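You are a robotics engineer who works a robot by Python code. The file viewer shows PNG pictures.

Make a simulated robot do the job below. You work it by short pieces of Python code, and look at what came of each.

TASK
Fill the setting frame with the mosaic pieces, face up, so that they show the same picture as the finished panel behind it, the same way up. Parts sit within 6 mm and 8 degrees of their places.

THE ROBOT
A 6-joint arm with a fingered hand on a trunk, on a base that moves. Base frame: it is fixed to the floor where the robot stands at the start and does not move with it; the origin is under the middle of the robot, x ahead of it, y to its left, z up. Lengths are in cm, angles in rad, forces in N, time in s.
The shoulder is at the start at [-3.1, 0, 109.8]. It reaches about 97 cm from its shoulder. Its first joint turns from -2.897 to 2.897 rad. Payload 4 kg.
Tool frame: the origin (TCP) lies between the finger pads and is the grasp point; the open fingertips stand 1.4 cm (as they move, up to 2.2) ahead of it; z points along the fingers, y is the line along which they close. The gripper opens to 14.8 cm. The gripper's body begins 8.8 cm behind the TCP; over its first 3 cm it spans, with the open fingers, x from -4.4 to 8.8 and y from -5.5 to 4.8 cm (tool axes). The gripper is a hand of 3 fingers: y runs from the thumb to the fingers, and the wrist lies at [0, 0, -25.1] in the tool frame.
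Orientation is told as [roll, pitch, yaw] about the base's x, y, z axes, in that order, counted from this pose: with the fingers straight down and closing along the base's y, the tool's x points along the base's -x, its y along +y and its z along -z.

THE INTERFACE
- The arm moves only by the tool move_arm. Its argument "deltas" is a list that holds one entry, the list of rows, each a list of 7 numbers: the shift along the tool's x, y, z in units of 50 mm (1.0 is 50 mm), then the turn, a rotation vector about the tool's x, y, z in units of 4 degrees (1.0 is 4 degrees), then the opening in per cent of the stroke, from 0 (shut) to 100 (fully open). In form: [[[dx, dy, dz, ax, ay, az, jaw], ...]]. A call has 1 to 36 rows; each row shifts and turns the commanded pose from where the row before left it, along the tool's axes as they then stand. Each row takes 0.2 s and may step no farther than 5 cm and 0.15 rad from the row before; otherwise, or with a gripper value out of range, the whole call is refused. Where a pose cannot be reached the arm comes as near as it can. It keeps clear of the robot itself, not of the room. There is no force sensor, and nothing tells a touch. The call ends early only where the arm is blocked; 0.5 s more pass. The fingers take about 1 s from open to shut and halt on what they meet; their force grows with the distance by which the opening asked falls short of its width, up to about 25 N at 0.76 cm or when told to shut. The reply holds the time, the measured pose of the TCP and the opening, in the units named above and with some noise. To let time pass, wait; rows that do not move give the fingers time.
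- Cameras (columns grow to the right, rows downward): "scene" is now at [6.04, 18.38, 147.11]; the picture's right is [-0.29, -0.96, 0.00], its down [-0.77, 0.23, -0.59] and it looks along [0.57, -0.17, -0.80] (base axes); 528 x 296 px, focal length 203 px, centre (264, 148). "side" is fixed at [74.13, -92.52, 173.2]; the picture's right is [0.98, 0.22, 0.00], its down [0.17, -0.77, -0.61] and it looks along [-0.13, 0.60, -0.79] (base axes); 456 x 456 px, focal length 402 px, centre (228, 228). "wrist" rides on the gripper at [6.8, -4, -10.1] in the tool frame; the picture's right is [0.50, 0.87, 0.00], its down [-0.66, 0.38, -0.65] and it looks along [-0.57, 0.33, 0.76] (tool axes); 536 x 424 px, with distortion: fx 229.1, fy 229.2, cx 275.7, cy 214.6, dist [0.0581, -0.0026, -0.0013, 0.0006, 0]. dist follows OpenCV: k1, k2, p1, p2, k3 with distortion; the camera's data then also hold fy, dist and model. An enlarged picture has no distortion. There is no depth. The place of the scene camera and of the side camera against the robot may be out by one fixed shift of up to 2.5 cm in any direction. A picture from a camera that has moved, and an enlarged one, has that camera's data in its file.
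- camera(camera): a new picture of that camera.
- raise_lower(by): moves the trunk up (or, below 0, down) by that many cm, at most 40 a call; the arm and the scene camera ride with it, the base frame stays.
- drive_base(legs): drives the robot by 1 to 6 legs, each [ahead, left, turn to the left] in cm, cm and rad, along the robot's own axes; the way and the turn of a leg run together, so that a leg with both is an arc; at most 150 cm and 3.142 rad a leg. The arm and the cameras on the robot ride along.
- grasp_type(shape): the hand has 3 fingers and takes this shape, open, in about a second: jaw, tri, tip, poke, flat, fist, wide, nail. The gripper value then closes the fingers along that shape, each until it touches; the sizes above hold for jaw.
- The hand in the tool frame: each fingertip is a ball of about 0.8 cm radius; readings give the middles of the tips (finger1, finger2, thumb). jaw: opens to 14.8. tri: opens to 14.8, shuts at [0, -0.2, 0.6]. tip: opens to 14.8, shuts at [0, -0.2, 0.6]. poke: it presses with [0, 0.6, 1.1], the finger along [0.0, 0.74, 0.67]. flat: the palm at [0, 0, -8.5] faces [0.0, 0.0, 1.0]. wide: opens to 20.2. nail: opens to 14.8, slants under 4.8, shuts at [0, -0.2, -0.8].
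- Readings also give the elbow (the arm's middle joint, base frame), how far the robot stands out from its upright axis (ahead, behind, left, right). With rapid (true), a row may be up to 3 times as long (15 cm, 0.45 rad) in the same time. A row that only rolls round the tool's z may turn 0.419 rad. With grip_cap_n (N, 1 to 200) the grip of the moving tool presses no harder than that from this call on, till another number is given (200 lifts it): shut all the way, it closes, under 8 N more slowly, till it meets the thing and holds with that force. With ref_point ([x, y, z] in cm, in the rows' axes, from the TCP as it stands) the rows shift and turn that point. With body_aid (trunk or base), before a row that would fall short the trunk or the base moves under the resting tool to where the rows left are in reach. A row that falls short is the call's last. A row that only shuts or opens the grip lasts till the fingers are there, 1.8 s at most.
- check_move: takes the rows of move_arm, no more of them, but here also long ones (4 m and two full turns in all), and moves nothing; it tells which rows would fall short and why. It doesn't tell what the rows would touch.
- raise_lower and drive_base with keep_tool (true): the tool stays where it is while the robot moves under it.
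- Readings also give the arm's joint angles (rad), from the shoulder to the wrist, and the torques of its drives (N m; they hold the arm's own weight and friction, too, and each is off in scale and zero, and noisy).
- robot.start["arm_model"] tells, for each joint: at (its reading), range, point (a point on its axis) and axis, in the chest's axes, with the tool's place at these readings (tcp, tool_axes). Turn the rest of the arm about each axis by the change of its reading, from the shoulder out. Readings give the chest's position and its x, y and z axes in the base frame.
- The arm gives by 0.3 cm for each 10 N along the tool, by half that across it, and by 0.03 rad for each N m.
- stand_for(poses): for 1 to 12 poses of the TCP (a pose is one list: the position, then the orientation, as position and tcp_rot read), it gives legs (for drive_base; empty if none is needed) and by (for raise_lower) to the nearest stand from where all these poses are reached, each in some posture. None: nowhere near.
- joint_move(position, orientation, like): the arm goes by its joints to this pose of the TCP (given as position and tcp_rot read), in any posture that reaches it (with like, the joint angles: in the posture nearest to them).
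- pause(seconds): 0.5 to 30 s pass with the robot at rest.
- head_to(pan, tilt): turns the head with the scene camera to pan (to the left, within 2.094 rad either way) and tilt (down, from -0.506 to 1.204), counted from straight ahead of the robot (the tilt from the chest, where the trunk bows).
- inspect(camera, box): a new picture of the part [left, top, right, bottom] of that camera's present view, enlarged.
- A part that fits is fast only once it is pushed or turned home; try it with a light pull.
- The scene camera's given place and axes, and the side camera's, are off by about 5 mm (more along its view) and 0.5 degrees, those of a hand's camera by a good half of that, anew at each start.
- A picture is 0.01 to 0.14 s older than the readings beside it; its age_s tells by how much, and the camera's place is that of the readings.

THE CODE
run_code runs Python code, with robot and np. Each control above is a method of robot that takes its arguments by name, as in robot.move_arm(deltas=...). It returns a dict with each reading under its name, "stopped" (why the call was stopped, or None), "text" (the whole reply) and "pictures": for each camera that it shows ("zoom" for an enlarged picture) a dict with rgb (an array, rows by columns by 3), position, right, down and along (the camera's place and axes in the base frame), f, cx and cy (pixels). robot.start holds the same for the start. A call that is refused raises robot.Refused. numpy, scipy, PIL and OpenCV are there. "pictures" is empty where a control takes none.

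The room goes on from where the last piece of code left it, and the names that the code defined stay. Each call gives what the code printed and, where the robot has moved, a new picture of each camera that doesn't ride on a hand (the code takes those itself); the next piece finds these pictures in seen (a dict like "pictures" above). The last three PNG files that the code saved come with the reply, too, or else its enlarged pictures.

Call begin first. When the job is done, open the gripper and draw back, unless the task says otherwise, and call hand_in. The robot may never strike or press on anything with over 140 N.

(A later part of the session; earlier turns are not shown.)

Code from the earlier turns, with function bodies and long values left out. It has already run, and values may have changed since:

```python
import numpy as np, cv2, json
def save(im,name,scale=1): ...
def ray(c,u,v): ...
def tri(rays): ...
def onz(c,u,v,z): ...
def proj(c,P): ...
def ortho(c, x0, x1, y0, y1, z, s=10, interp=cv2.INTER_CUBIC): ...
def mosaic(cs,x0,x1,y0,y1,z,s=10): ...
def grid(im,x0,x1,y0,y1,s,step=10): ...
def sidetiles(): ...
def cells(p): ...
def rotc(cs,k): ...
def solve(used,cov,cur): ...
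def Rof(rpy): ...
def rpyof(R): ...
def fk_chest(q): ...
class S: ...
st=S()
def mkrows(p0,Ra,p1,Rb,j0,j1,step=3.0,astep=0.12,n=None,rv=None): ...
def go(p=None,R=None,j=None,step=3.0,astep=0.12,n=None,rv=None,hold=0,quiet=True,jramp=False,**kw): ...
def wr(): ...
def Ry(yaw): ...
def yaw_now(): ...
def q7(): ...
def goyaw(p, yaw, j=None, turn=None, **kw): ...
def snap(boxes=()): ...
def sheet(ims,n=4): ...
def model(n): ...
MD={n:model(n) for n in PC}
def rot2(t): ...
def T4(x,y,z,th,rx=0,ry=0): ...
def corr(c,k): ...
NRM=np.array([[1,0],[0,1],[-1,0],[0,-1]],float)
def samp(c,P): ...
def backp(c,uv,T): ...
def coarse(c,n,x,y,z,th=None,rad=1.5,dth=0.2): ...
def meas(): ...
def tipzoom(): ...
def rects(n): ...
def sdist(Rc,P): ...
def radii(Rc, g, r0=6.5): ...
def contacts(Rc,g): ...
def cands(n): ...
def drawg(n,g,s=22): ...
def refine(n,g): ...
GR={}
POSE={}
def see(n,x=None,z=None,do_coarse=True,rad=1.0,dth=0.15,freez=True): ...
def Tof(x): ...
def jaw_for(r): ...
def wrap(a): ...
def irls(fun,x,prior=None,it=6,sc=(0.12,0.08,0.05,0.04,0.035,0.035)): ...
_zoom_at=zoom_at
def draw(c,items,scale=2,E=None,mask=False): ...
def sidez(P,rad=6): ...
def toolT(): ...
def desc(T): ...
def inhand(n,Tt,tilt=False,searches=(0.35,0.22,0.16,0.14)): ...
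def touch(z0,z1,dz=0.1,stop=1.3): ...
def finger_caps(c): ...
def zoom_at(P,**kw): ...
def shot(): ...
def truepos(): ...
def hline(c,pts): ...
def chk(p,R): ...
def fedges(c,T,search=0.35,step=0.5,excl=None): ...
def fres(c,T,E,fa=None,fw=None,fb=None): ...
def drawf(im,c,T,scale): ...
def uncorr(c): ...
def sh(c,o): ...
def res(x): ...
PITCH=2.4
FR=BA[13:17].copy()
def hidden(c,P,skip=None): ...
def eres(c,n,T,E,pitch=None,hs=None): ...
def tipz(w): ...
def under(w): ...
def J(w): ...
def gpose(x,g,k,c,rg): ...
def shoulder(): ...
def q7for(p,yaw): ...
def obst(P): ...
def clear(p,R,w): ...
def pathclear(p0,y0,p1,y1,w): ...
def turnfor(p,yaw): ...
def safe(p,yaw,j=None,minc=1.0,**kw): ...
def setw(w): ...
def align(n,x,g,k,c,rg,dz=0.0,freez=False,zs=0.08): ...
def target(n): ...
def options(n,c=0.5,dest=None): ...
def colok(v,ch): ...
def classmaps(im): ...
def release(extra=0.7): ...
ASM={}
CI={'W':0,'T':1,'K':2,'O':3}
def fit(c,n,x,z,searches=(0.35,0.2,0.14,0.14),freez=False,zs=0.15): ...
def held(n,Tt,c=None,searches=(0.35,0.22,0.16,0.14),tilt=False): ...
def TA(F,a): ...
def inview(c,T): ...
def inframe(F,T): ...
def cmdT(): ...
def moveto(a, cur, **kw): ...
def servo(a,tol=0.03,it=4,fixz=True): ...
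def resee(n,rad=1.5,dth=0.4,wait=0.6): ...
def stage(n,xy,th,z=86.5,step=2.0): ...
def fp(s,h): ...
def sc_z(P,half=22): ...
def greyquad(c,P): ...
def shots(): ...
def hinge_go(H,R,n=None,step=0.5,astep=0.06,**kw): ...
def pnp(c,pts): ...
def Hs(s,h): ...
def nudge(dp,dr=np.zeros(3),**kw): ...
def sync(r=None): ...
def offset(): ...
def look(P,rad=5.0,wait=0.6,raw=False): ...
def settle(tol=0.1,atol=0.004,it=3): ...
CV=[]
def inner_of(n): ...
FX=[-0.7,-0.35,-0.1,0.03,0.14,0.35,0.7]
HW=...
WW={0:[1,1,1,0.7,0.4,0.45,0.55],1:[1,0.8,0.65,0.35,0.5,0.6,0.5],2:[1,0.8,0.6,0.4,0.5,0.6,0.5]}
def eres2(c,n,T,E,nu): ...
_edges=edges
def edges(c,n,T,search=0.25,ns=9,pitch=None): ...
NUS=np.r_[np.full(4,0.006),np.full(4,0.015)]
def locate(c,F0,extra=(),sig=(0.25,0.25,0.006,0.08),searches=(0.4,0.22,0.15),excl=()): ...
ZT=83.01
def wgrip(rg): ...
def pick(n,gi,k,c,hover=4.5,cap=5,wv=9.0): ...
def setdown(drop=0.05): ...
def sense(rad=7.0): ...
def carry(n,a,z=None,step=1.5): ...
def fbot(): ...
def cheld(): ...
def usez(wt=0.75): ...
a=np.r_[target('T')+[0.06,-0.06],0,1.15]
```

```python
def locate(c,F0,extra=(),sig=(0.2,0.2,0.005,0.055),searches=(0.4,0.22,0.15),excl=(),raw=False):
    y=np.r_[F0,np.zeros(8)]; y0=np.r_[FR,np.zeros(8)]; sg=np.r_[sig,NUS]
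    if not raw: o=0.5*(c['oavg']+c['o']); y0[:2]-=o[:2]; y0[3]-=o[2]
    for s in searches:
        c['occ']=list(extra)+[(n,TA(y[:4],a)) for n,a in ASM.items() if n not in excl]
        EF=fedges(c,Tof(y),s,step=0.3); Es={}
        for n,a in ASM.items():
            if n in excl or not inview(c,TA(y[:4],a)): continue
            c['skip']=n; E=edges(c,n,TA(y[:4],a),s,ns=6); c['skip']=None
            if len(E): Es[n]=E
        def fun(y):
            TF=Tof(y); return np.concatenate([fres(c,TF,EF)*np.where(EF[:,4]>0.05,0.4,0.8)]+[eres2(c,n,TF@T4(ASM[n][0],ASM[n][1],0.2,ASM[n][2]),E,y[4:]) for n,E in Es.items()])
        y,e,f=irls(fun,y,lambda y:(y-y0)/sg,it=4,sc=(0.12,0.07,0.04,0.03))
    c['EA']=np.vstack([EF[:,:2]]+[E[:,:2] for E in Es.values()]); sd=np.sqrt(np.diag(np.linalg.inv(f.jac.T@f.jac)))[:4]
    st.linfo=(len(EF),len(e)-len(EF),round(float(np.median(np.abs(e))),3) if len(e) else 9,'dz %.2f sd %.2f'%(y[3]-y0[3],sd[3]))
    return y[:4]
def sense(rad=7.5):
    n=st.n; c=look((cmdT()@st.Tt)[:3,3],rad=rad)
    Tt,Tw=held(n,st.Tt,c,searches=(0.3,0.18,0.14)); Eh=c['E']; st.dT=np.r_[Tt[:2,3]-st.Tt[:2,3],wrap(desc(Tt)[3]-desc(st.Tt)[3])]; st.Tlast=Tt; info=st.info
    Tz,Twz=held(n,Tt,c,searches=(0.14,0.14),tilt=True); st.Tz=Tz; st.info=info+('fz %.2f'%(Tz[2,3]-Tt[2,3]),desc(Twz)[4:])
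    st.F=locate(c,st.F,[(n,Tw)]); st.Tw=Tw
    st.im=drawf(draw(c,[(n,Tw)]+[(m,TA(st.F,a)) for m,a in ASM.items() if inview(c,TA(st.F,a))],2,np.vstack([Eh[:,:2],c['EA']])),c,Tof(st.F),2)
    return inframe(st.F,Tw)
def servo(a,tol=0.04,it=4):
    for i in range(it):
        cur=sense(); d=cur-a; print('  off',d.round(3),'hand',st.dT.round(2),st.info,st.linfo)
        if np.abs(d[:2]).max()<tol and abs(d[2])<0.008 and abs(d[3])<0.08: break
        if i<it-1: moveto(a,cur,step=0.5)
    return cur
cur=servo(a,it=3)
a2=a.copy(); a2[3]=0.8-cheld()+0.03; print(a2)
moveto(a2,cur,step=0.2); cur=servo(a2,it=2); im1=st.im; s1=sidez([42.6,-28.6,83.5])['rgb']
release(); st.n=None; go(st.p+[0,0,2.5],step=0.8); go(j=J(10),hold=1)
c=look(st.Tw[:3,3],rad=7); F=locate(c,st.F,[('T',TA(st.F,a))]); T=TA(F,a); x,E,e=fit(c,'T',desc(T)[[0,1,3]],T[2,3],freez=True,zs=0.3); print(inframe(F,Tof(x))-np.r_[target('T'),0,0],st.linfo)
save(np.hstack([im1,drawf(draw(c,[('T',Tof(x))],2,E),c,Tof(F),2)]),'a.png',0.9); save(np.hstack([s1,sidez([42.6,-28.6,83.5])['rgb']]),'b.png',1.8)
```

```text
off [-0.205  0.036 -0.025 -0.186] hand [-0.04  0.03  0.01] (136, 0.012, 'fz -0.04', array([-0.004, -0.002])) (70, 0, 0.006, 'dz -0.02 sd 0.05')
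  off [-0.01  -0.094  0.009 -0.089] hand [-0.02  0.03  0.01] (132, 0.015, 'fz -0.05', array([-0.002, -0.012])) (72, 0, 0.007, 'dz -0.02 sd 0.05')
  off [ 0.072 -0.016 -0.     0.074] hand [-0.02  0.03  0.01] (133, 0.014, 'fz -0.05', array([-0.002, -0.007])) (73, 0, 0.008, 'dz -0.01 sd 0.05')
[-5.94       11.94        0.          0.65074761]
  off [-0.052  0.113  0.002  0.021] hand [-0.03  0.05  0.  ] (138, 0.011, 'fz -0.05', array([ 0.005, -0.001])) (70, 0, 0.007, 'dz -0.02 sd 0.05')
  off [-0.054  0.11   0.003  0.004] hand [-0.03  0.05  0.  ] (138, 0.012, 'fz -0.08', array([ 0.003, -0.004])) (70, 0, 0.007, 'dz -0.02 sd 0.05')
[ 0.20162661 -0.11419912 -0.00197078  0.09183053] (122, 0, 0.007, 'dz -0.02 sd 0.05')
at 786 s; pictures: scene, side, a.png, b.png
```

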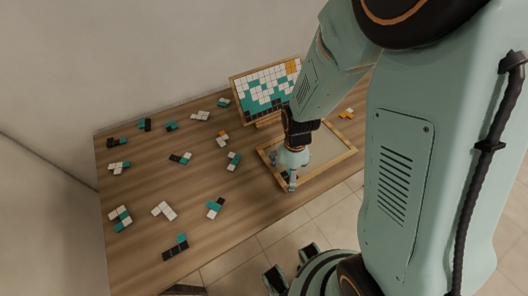

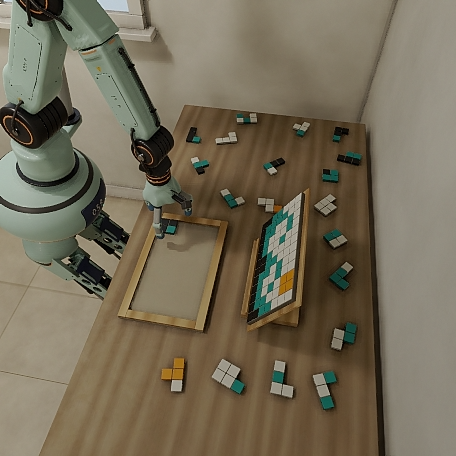

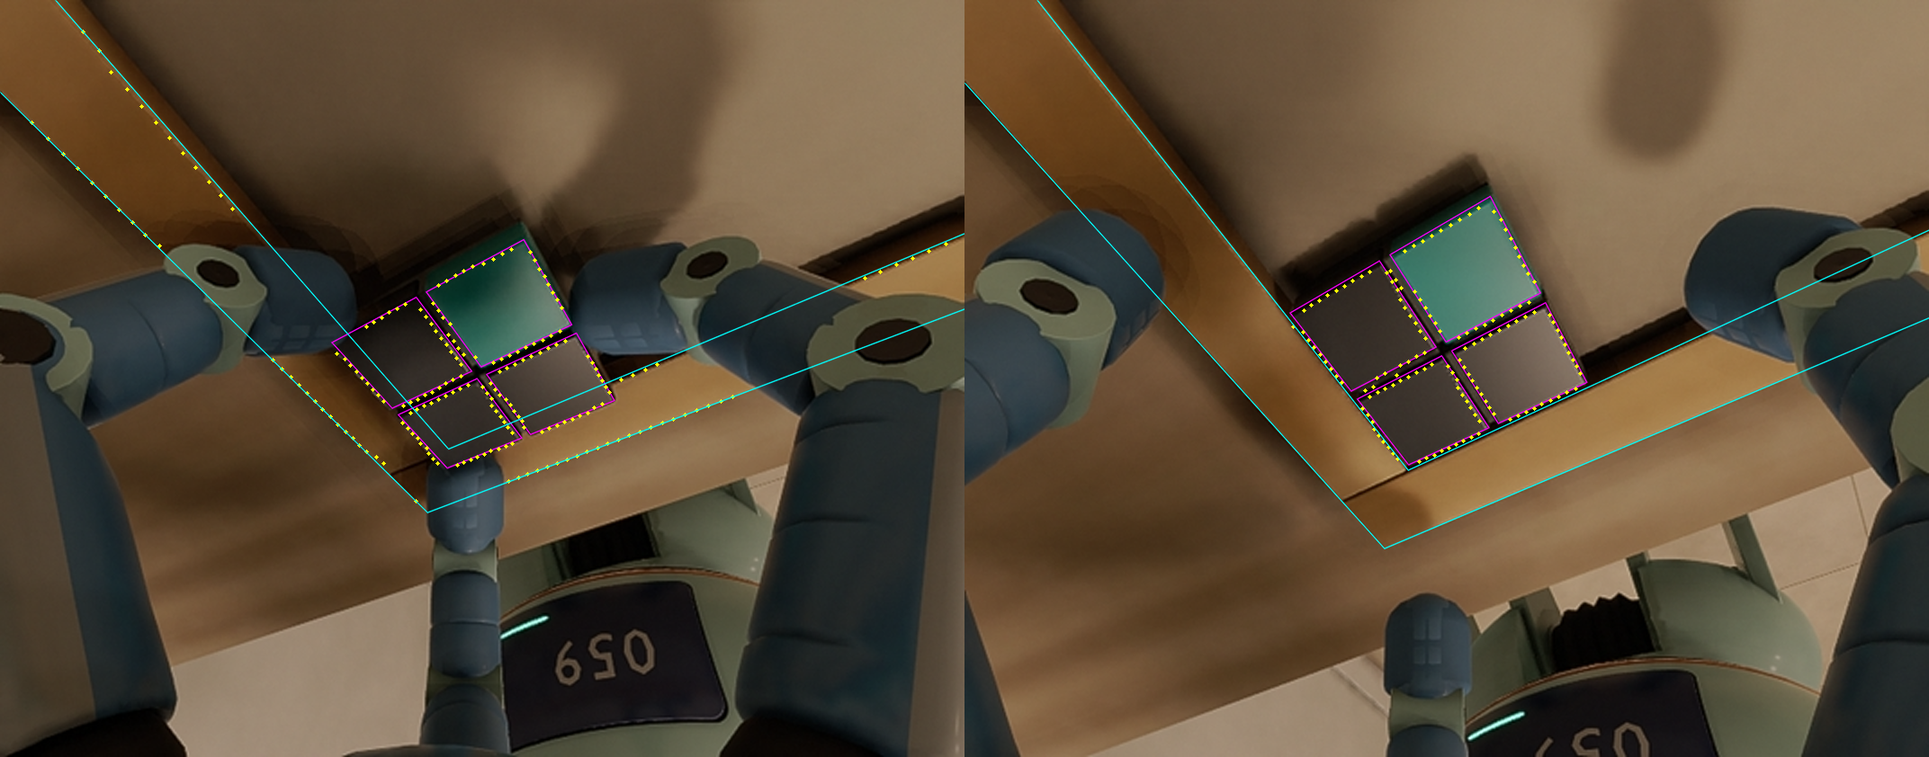

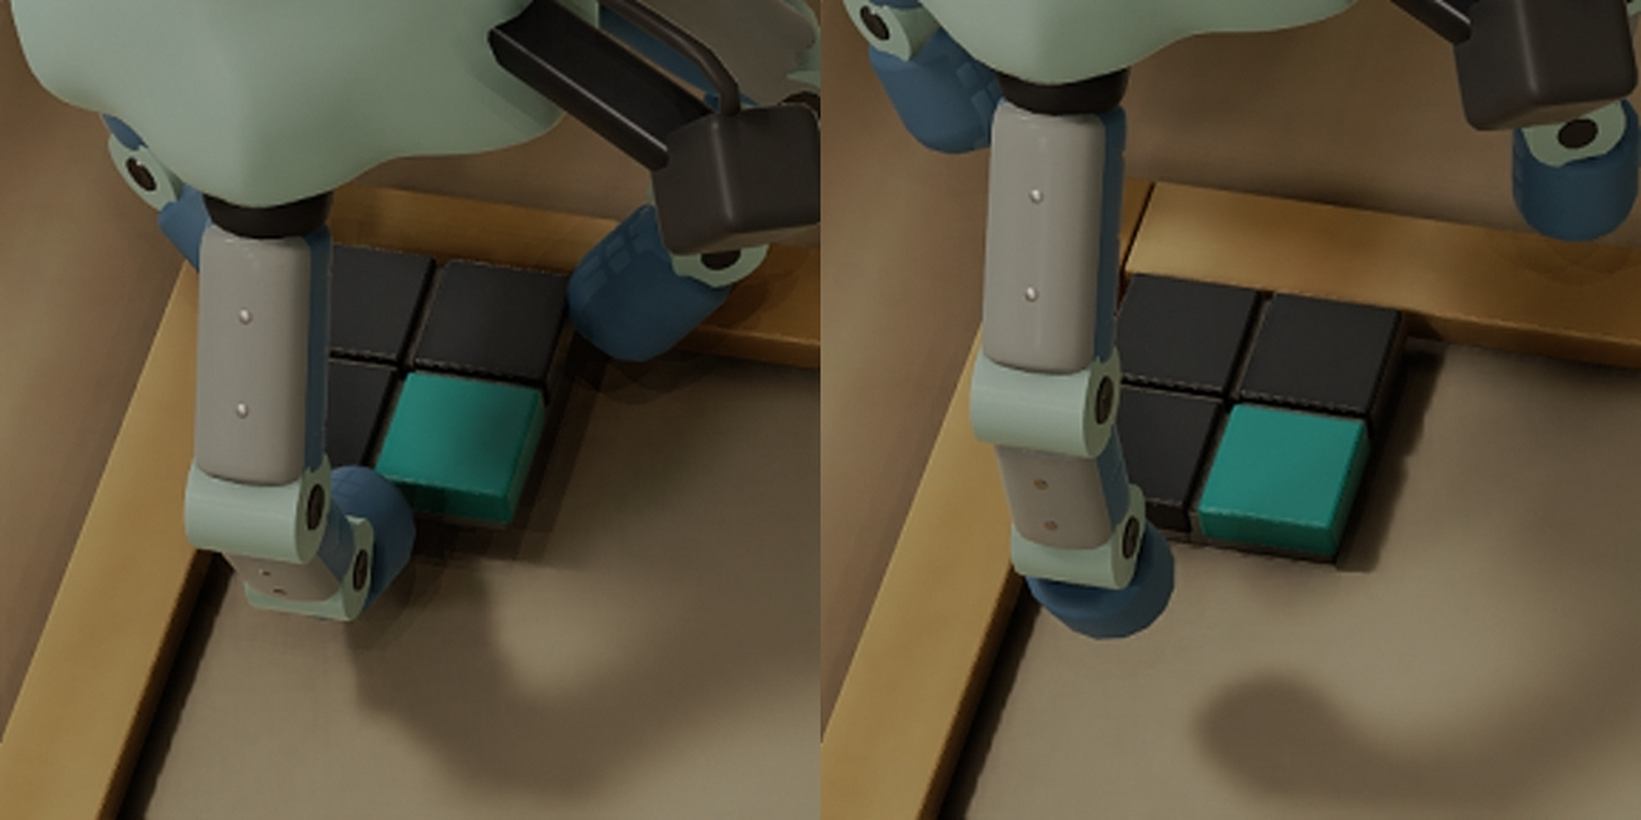

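```python
ASM['T']=np.r_[target('T')+[0.12,-0.08],0.0]
def crops(P,rad):
    c0=look(P,rad=rad,raw=True); return [c0]
def survey_views(centre,yaws=None,z=89.0,rads=(8,15)):
    V=[]; P=np.r_[FR[:2]+rot2(FR[2])@centre,83.8]
    if st.p[2]<86.5: go([st.p[0],st.p[1],87])
    if yaws is None:
        y0=yaw_now(); c=[y for y in (y0+np.pi,y0+np.pi-0.5,y0+np.pi+0.5) if abs(q7for(P,y))<2.75]; yaws=[y0,c[0]]
    for g,yaw in enumerate(yaws):
        d=np.array([np.cos(yaw+np.radians(30)),np.sin(yaw+np.radians(30))]); p=np.r_[P[:2]-d*1.0,z]; p[0]=np.clip(p[0],41,56)
        safe(p,yaw,100,minc=0.5)
        for i,rd in enumerate(rads):
            c=look(P,rad=rd,raw=True,wait=0.6 if i==0 else 0); c['grp']=g; V.append(c)
    return V
def bundle(V,names=None,zfree=(),searches=(0.35,0.2,0.15),show=True):
    names=list(ASM) if names is None else names; G=max(c['grp'] for c in V)+1
    F=np.tile(FR,(G,1)); A=np.array([np.r_[ASM[n],0,0,0] for n in names]); A0=A.copy()
    sgA=np.array([[0.15,0.15,0.04]+([0.3,0.1,0.1] if n in zfree else [1e-3,2e-4,2e-4]) for n in names])
    TP=lambda F,a:Tof(F)@T4(a[0],a[1],0.2+a[3],a[2],a[4],a[5])
    for s in searches:
        D=[]
        for c in V:
            Fg=F[c['grp']]; c['occ']=[(n,TP(Fg,a)) for n,a in zip(names,A)]; c['skip']=None
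            EF=fedges(c,Tof(Fg),s,step=0.4); Es={}
            for i,n in enumerate(names):
                if not inview(c,TP(Fg,A[i])): continue
                c['skip']=n; E=edges(c,n,TP(Fg,A[i]),s,ns=6); c['skip']=None
                if len(E): Es[i]=E
            D.append((EF,Es))
        nu=np.zeros(8)
        for sc in (0.1,0.05,0.035):
            rowsJ=[];rs=[]; NP=4*G+6*len(names)
            for c,(EF,Es) in zip(V,D):
                g=c['grp']; items=[(None,lambda Fg,a:fres(c,Tof(Fg),EF)*np.where(EF[:,4]>0.05,0.4,0.8))]+[(i,(lambda i,E:lambda Fg,a:eres2(c,names[i],TP(Fg,a),E,nu))(i,E)) for i,E in Es.items()]
                for i,fn in items:
                    a=A[i] if i is not None else None; e=fn(F[g],a)
                    if not len(e): continue
                    Jm=np.zeros((len(e),NP))
                    for k in range(4): Jm[:,4*g+k]=(fn(F[g]+np.eye(4)[k]*1e-4,a)-e)/1e-4
                    if i is not None:
                        for k in range(6): Jm[:,4*G+6*i+k]=(fn(F[g],a+np.eye(6)[k]*1e-4)-e)/1e-4
                    w=1/(1+(e/sc)**2)/0.05; rowsJ.append(Jm*w[:,None]); rs.append(e*w)
            sg=np.r_[np.tile([0.2,0.2,0.005,0.06],G),sgA.ravel()]; dv=np.r_[(F-FR).ravel(),(A-A0).ravel()]
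            Jm=np.vstack(rowsJ+[np.diag(1/sg)]); r=np.concatenate(rs+[dv/sg]); H=Jm.T@Jm; d=-np.linalg.solve(H,Jm.T@r)
            F=F+d[:4*G].reshape(G,4); A=A+d[4*G:].reshape(-1,6)
    sd=np.sqrt(np.diag(np.linalg.inv(H)))[4*G:].reshape(-1,6); out={}
    for i,n in enumerate(names):
        ne=sum(len(Es.get(i,[])) for _,Es in D); out[n]=(A[i],sd[i],ne)
        if show and (n in zfree or np.abs(A[i,:3]-A0[i,:3]).max()>0.04):
            zc=[(TP(np.zeros(4),A[i])@np.r_[xy*PITCH,0,1])[2]-0.2 for xy in MD[n]['xy']]
            print('  ',n,'dev',(A[i,:2]-target(n)).round(2),A[i,2].round(3),'moved',(A[i,:2]-A0[i,:2]).round(2),'cell heights',np.round(zc,2),'sd',sd[i,[0,1,3]].round(2),ne)
    st.BF=F; st.bims=[drawf(draw(c,[(n,TP(F[c['grp']],a)) for n,a in zip(names,A) if inview(c,TP(F[c['grp']],a))],1.7),c,Tof(F[c['grp']]),1.7) for c in V]
    return out
def accept(out):
    for n,(a,sd,ne) in out.items():
        if ne>20: ASM[n]=a[:3].copy()
V=survey_views(target('T')); out=bundle(V,zfree='T'); print(st.BF.round(3)); out=bundle(V); print(out); accept(out); save(sheet(st.bims,2),'a.png')
```

```text
T dev [ 0.18 -0.1 ] -0.001 moved [ 0.06 -0.02] cell heights [0.06 0.08 0.05 0.07] sd [0.01 0.01 0.01] 381
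[[ 49.111 -40.322   0.037  83.559]
 [ 49.004 -40.35    0.037  83.66 ]]
   T dev [ 0.19 -0.12] -0.001 moved [ 0.07 -0.04] cell heights [0. 0. 0. 0.] sd [0.01 0.01 0.  ] 374
{'T': (array([-5.81320793, 11.88139045, -0.0014761 ,  0.00019034,  0.00000132,  0.00000646]), array([0.00854641, 0.0087452 , 0.00334178, 0.00099771, 0.00019992, 0.00019989]), 374)}
at 794 s; pictures: scene, side, a.png
```

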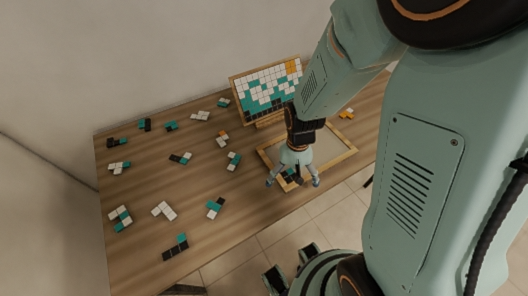

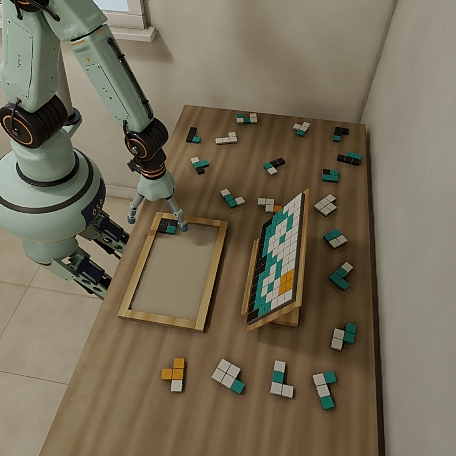

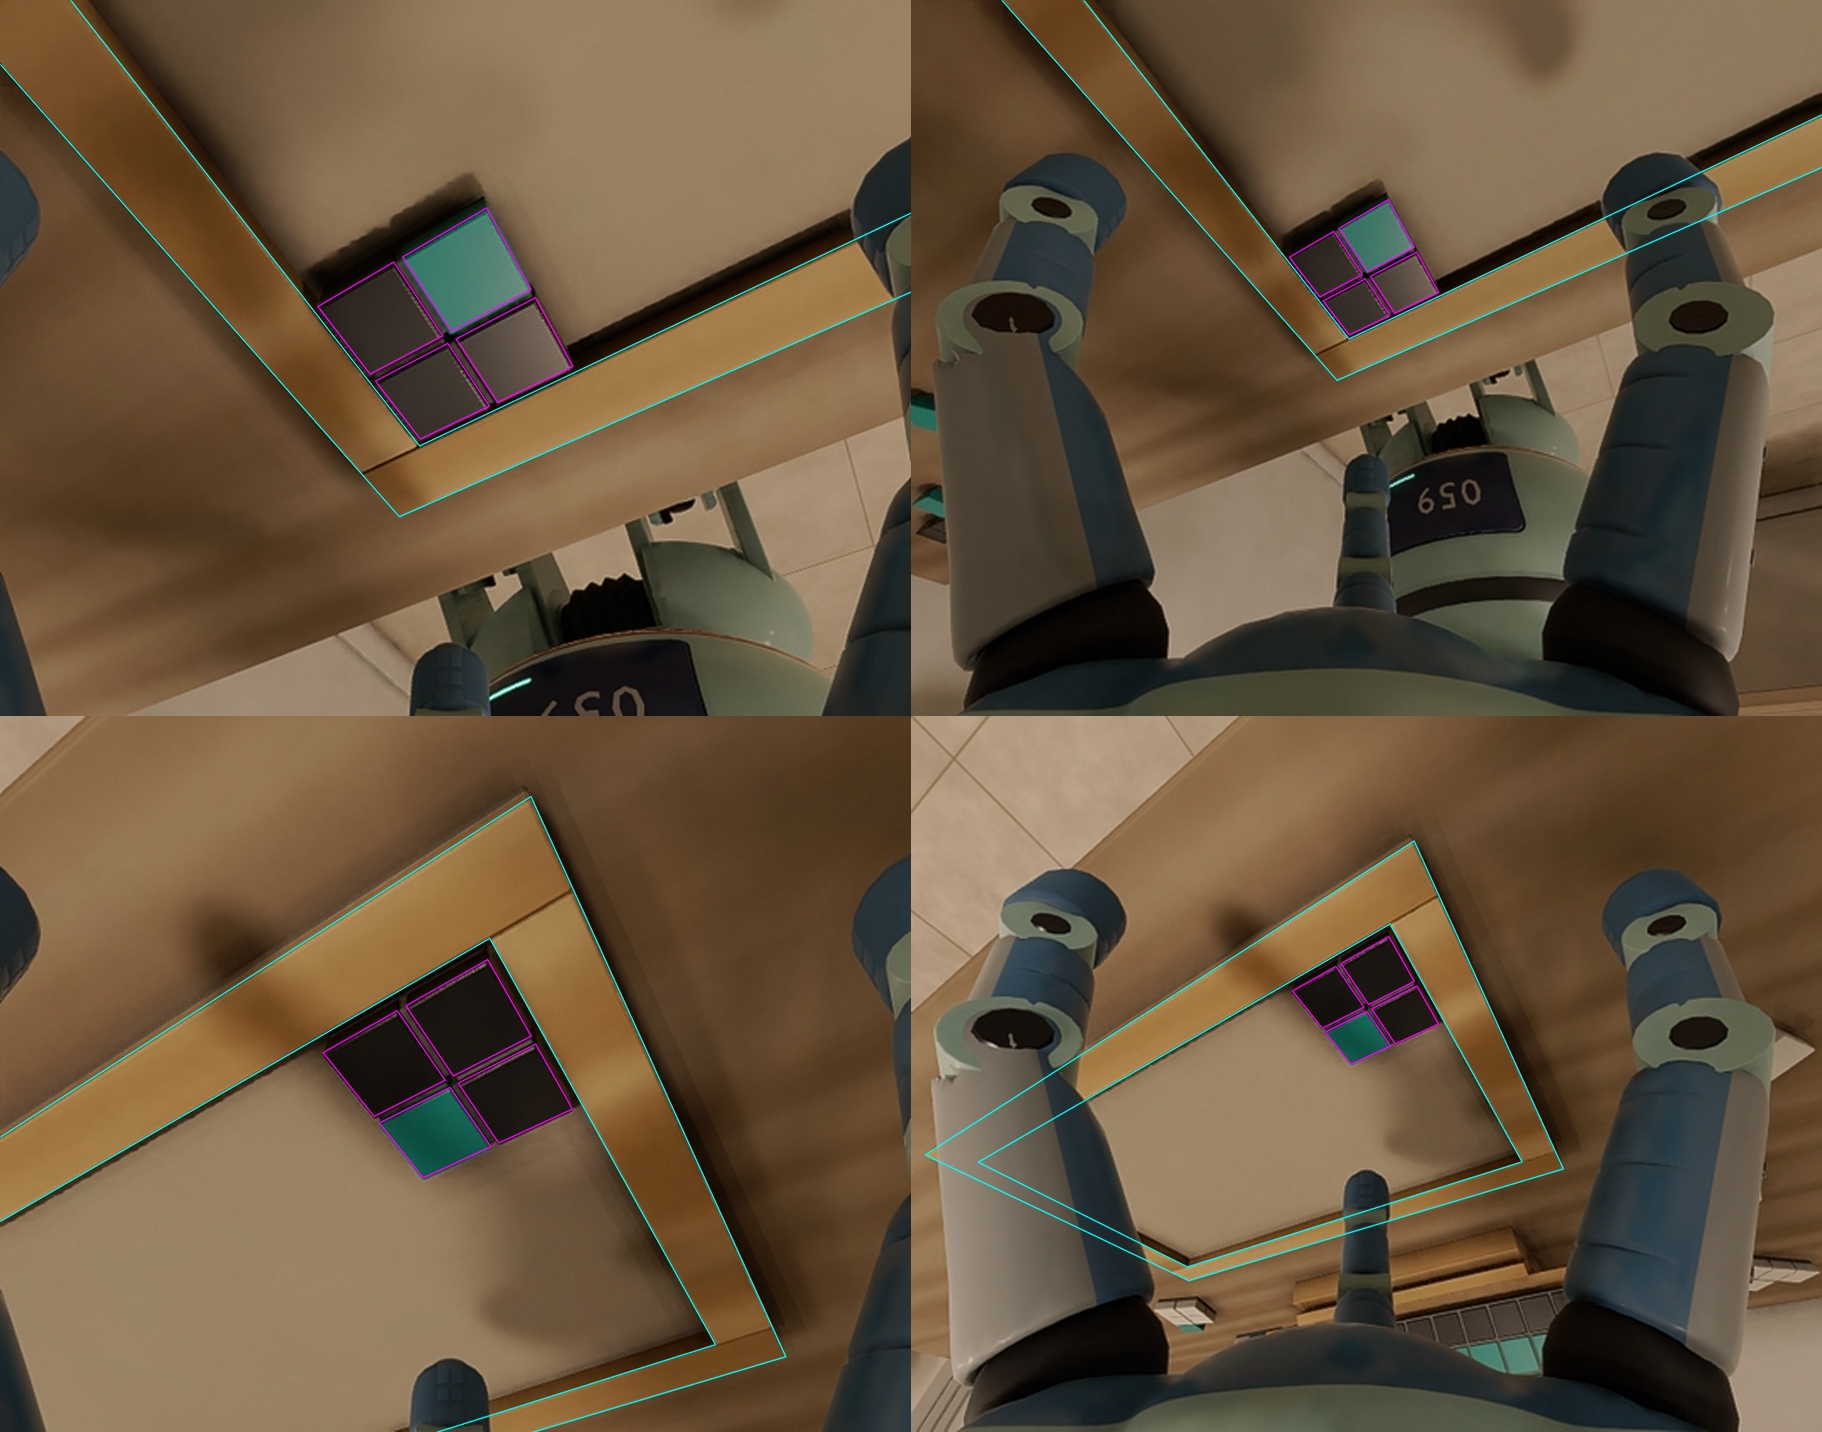

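```python
_fc=finger_caps
def finger_caps(c):
    if not c.get('poke'): return _fc(c)
    out=[]; zz=np.array([0,0,1.])
    for a in (30,150,270):
        u=np.array([np.cos(np.radians(a)),np.sin(np.radians(a)),0])
        pts=[u*0+zz*0.6,u*1.25-zz*0.4,u*3.2-zz*3.4,u*3.8-zz*9.5] if a==270 else [u*1.9-zz*3.2,u*3.9-zz*2.4,u*6.2-zz*4.4,u*3.8-zz*9.5]
        for A,B,ra in zip(pts[:-1],pts[1:],(1.1,1.1,1.1)):
            for t in np.linspace(0,1,9): out.append(np.r_[A+(B-A)*t,ra])
    return np.array(out)
def zoom_at(P,**kw):
    z=_zoom_at(P,**kw)
    if z['cam']=='wrist':
        ft=np.array(st.r['fingertips']); z['fr']=np.linalg.norm(ft[:,:2],axis=1).mean(); z['fz']=ft[:,2].mean(); z['poke']=st.r['shape']=='poke'
    return z
def shape(s):
    if st.r['shape']!=s:
        if st.p[2]<88: go([st.p[0],st.p[1],88.5])
        st.r=robot.grasp_type(shape=s); go(j=J(9) if s!='poke' else st.j,hold=3)
PF=0.85; PB=1.55
def push(pt,ang,over=0.1,start=0.9,hb=0.1,skew=0.0):
    # pt: where the pushed face should end (frame coords); ang: push direction in the frame; hb: thumb's underside over the floor
    shape('poke'); d=np.array([np.cos(ang),np.sin(ang)]); yaw=wrap(FR[2]+ang+skew-np.pi/2)
    W=lambda F,q,h:np.r_[F[:2]+rot2(F[2])@q,F[3]-0.75+h+PB]
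    q0=np.array(pt)-d*(PF+start)
    if st.p[2]<86.3: go([st.p[0],st.p[1],86.5])
    safe(W(FR,q0,2.2),yaw,minc=0.3); settle(); st.F=FR.copy()
    c=look(W(FR,q0,-1),rad=8); st.F=locate(c,st.F); go(W(st.F,q0,hb+0.25),step=0.5)
    c=look(W(FR,q0,-1),rad=8); st.F=locate(c,st.F); ty=st.r['fingertips'][2][1]; go(W(st.F,q0+d*0.2,hb),step=0.3); t0=np.array(st.r['joint torques'])
    r=go(W(st.F,np.array(pt)-d*(PF+ty-over),hb),step=0.12,hold=2); print('  push: thumb',ty,'->',r['fingertips'][2],'dq',(np.array(r['joint torques'])-t0)[[0,1,3]].round(1),st.linfo)
    st.pim=look(W(FR,np.array(pt),-0.6),rad=6,wait=0)['rgb']
    go(st.p-np.r_[rot2(st.F[2])@d*0.45,0],step=0.25); go(st.p+[0,0,2.5],step=0.8)
push([-8.41+4.62,11.9],np.pi); a=st.pim
push([-6.1,14.4-4.62],np.pi/2); b=st.pim
shape('nail'); V=survey_views(target('T')); out=bundle(V,zfree='T'); print(st.BF.round(3)); accept(out); save(sheet(st.bims,2),'a.png'); save(np.hstack([a,b]),'b.png',1.6)
```

```text
push: thumb -0.05 -> [-0.02, -0.05, 0.58] dq [0.1 0.4 0.1] (79, 17, 0.008, 'dz -0.05 sd 0.04')
  push: thumb -0.05 -> [-0.02, -0.05, 0.58] dq [0.1 0.2 0.1] (177, 14, 0.008, 'dz -0.01 sd 0.01')
   T dev [-0.    0.05] -0.013 moved [-0.19  0.17] cell heights [0.06 0.05 0.03 0.02] sd [0.01 0.01 0.01] 358
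[[ 49.105 -40.439   0.038  83.701]
 [ 49.086 -40.392   0.039  83.556]]
at 842 s; pictures: scene, side, a.png, b.png
```

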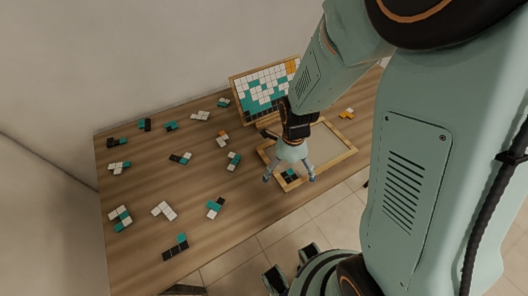

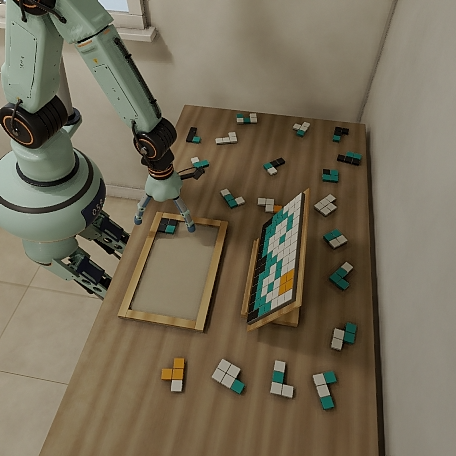

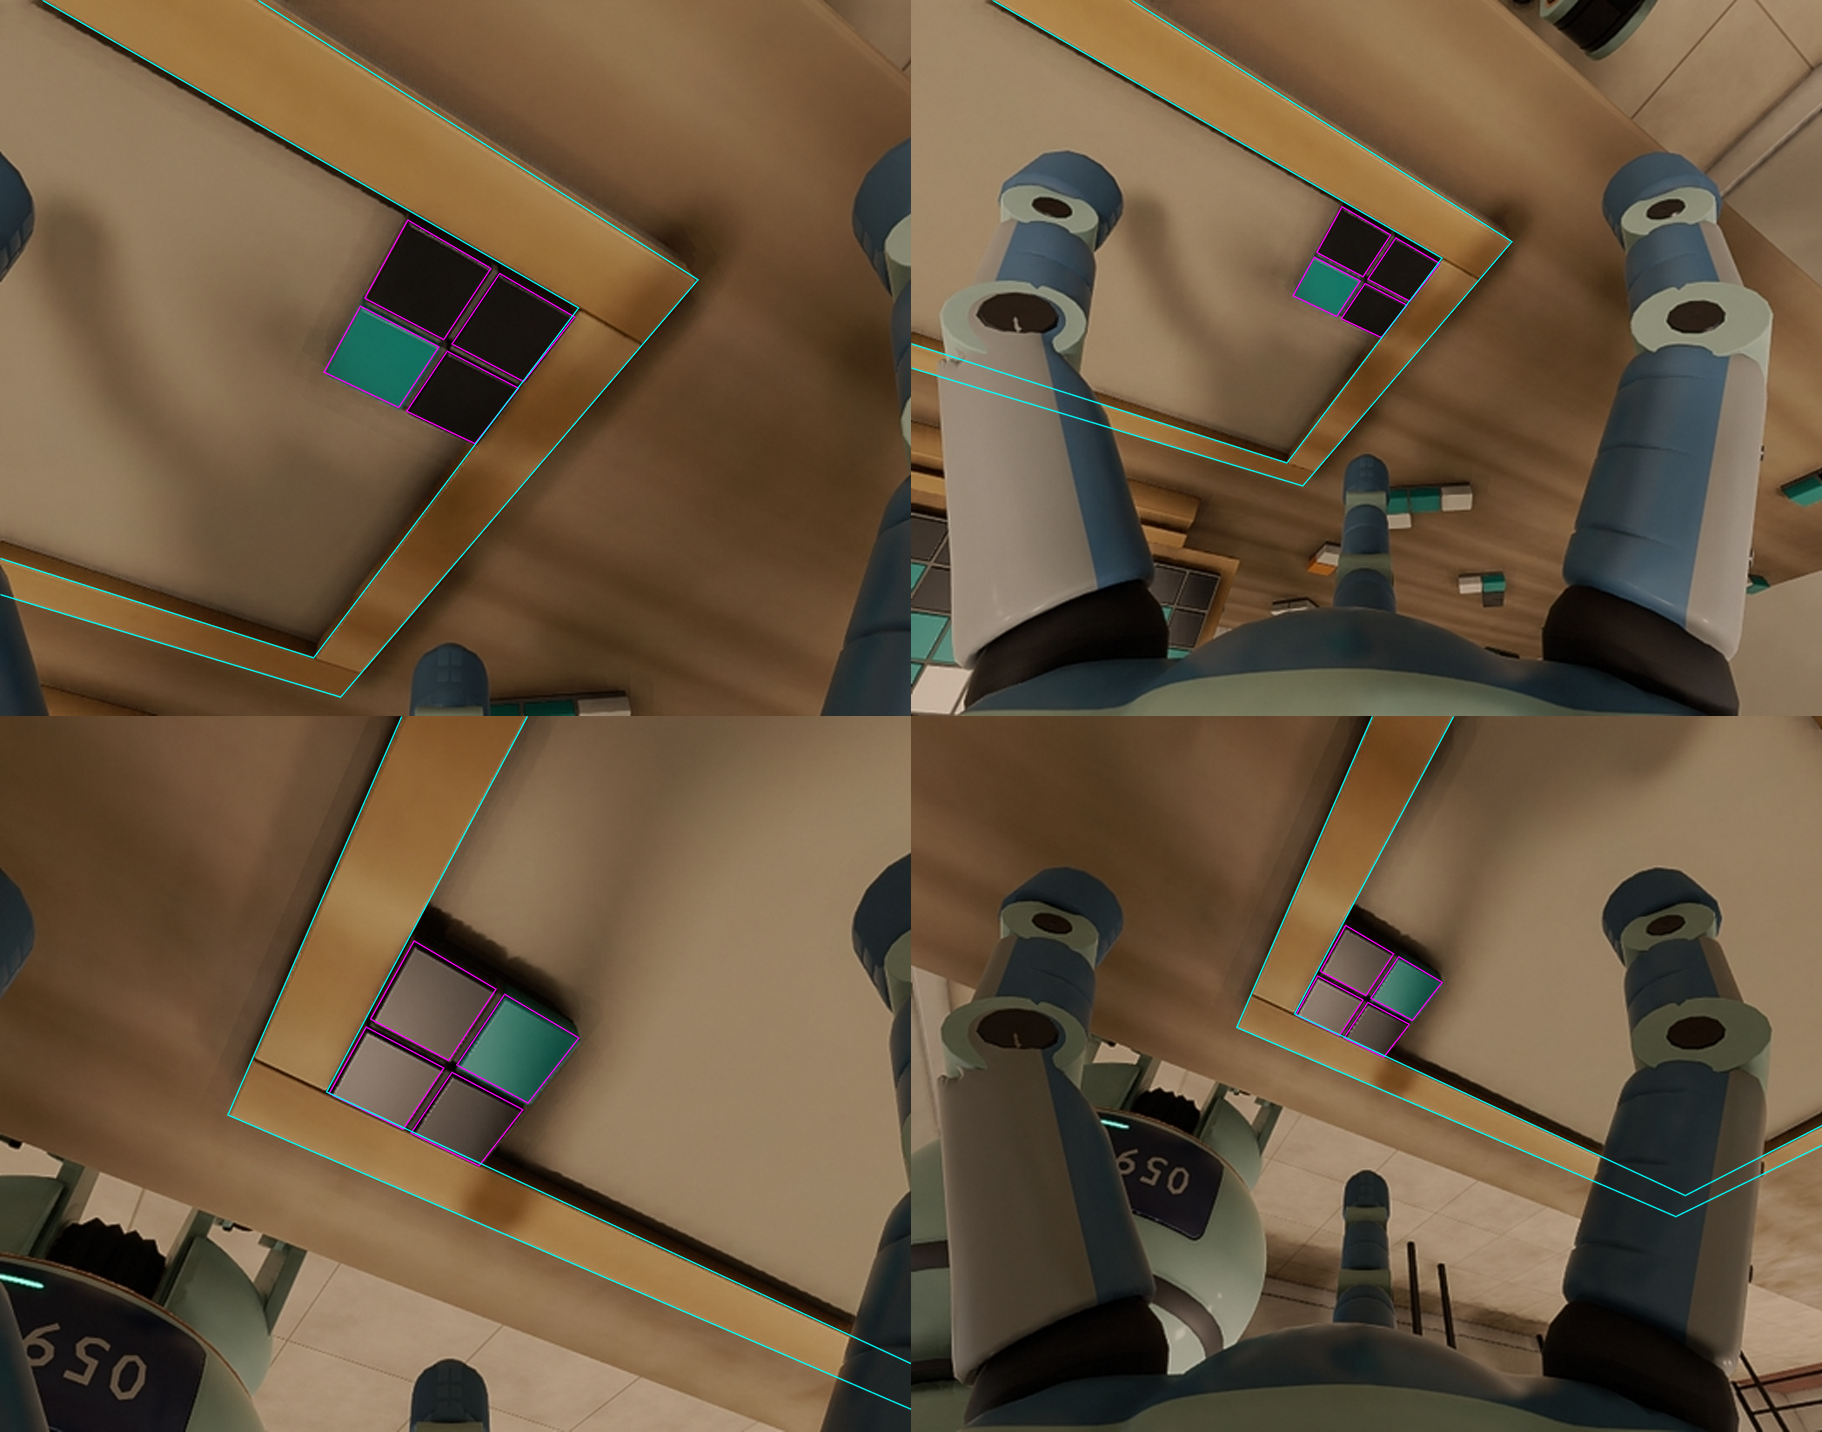

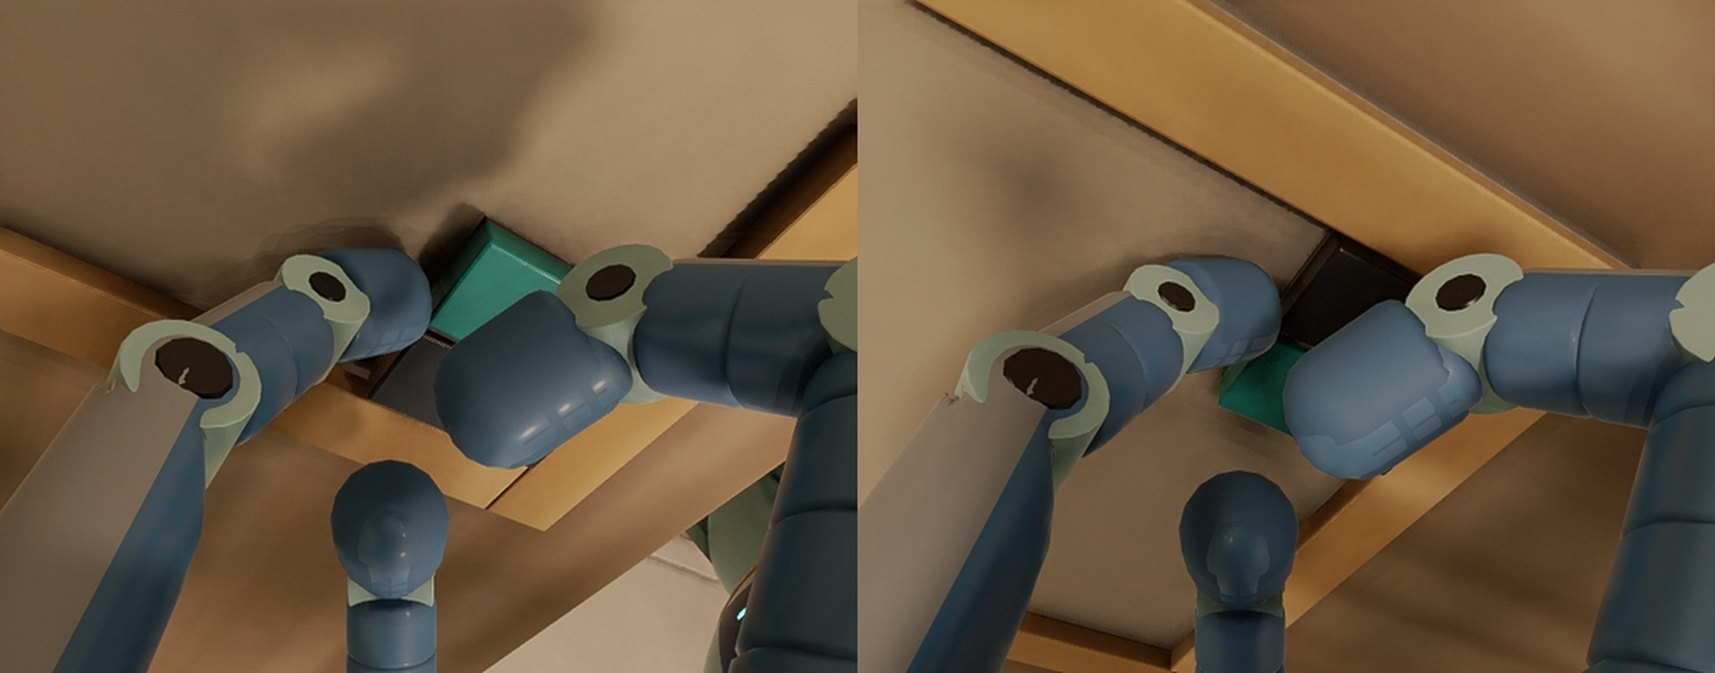

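```python
def TA(F,a): return Tof(F)@T4(a[0],a[1],0.25,a[2])
import inspect as _i
ZO=0.25; PF=0.70
def inframe(F,T):
    M=np.linalg.inv(Tof(F))@T; return np.r_[M[:2,3],np.arctan2(M[1,0],M[0,0]),M[2,3]-ZO]
def drive(x,y,h=0.0):
    b=st.r['robot x, y, heading']; d=rot2(-b[2])@(np.array([x,y])-b[:2])
    r=robot.drive_base(legs=[[float(d[0]),float(d[1]),float(h-b[2])]]); sync(r); print('base',r['robot x, y, heading'],r['stopped'],r['position'],r['chest position'])
safe([38,-20,97],-2.0,J(6))
drive(20.5,-42)
sh=shoulder(); safe([41,-25,97],np.radians(-150)-0.0,J(12)); 
ims=[]
P=np.array([32.5,-42,82]); z=zoom_at(P,cam='side',half=45); save(z['rgb'],'a.png',2)
z2=zoom_at(P,cam='scene',half=45); save(z2['rgb'],'b.png',2)
c=look(P,rad=9,raw=True); save(c['rgb'],'c.png',2); cB=c
```

```text
base [19.9, -42.37, 0.002] None [45.86, -40.23, 96.86] [13.91, -42.14, 110.22]
at 849 s; pictures: scene, side, a.png, b.png, c.png
```

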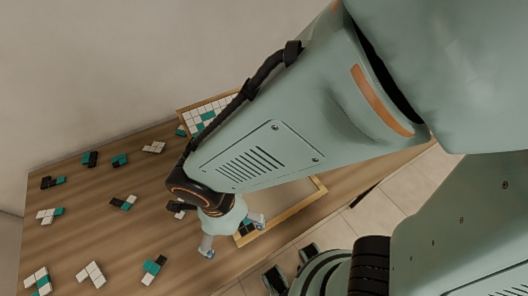

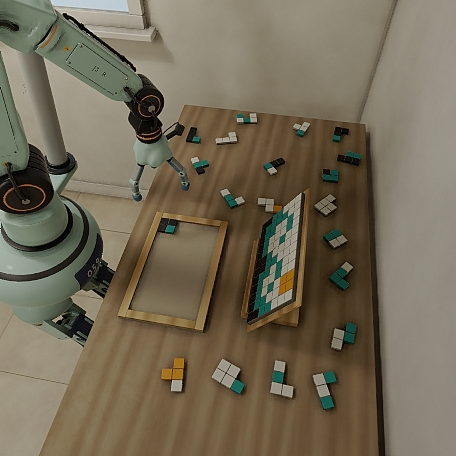

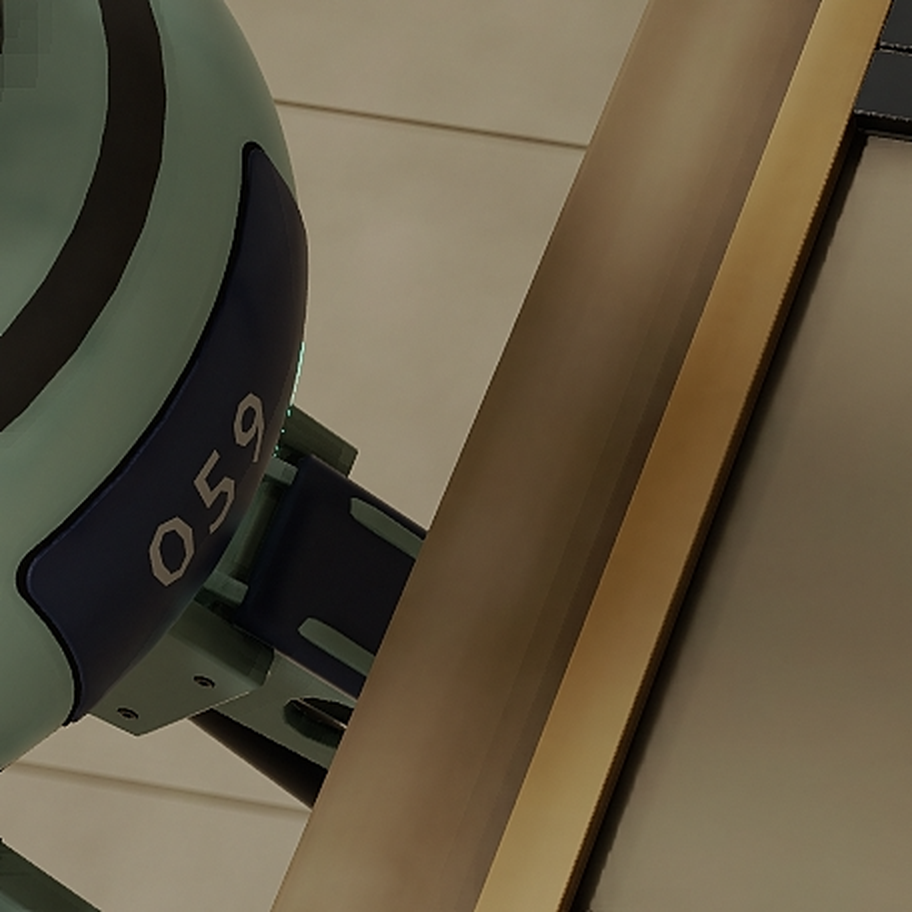

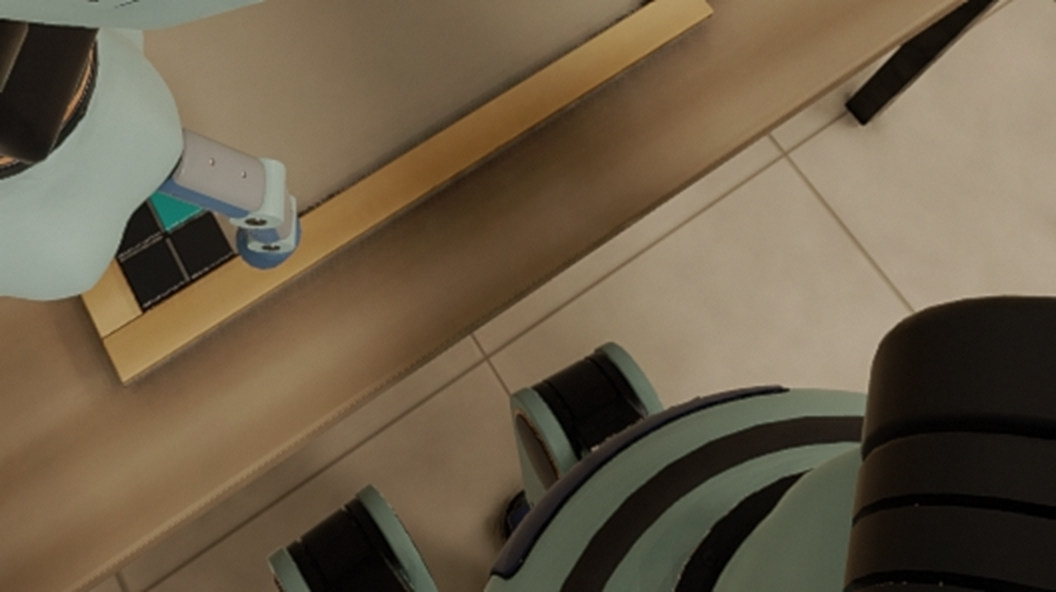

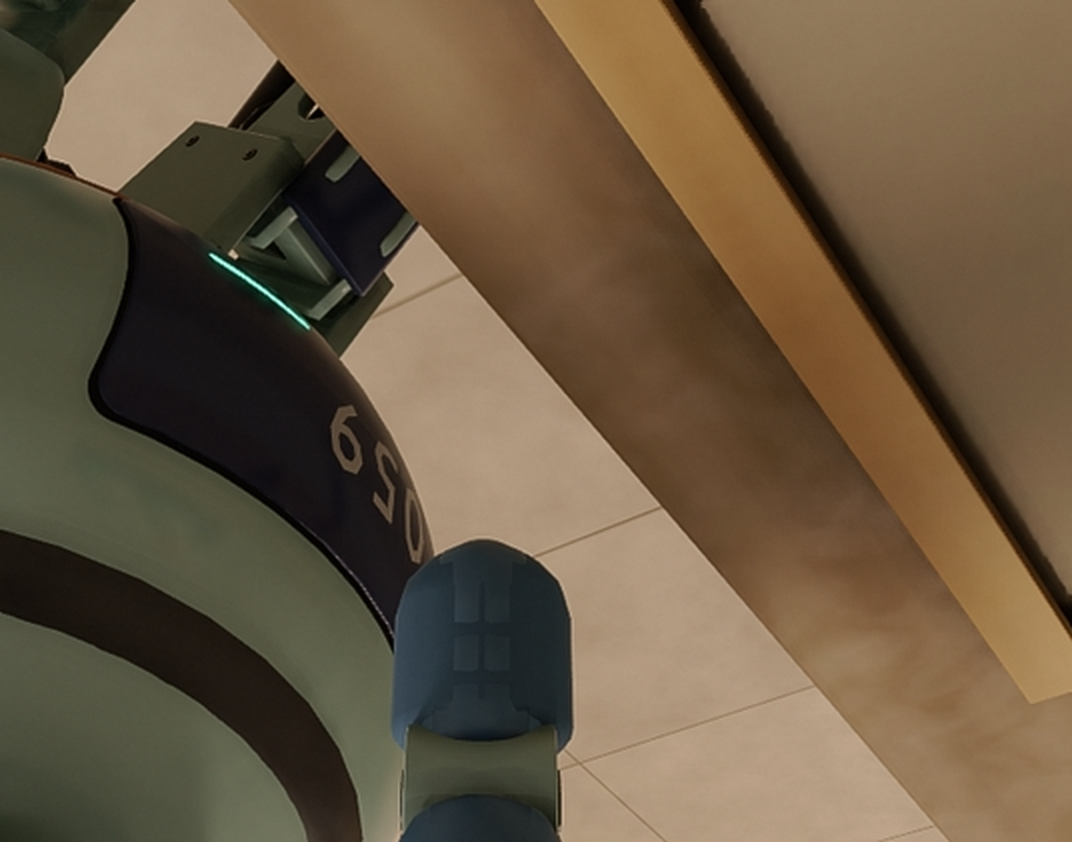

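```python
print([onz(z2,u/2,v/2,82).round(1) for u,v in [(570,470),(640,418),(700,397),(600,444)]],[onz(z2,u/2,v/2,83.1).round(1) for u,v in [(470,335),(620,232)]])
print(tri([ray(z,243/2,428/2),ray(cB,346/2,440/2)]),tri([ray(z,210/2,495/2),ray(cB,385/2,478/2)]))
print(shoulder())
def reach(n,b):
    g,rg=GR[n][0]; p,_=gpose(POSE[n],g,0,0.2,rg); return round(float(np.linalg.norm(p+[0,0,25.1]-np.array([b[0]-3.0,b[1],109.75]))),1)
for b in [(24.5,-42),(25,-45),(25.5,-48)]: print(b,{n:reach(n,b) for n in 'EFGHIJK'})
```

```text
[array([ 25.9, -39.5,  82. ]), array([ 26.1, -43.3,  82. ]), array([ 25.4, -46.2,  82. ]), array([ 26.1, -41.2,  82. ])] [array([ 32.3, -38.4,  83.1]), array([ 32.7, -47. ,  83.1])]
(array([ 26.30268388, -41.64645755,  80.57312806]), [np.float64(0.46524709734990227), np.float64(0.4652470973498977)]) (array([ 26.18817646, -43.67828303,  80.3021778 ]), [np.float64(0.4680160933203595), np.float64(0.4680160933203571)])
[ 16.874  -42.1396 109.7574]
(24.5, -42) {'E': 70.0, 'F': 69.1, 'G': 72.9, 'H': 69.7, 'I': 62.4, 'J': 52.1, 'K': 43.7}
(25, -45) {'E': 70.4, 'F': 69.0, 'G': 72.1, 'H': 68.4, 'I': 60.9, 'J': 50.4, 'K': 41.6}
(25.5, -48) {'E': 71.0, 'F': 69.0, 'G': 71.5, 'H': 67.3, 'I': 59.5, 'J': 48.8, 'K': 39.6}
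at 849 s; pictures: none, as the robot has not moved
```

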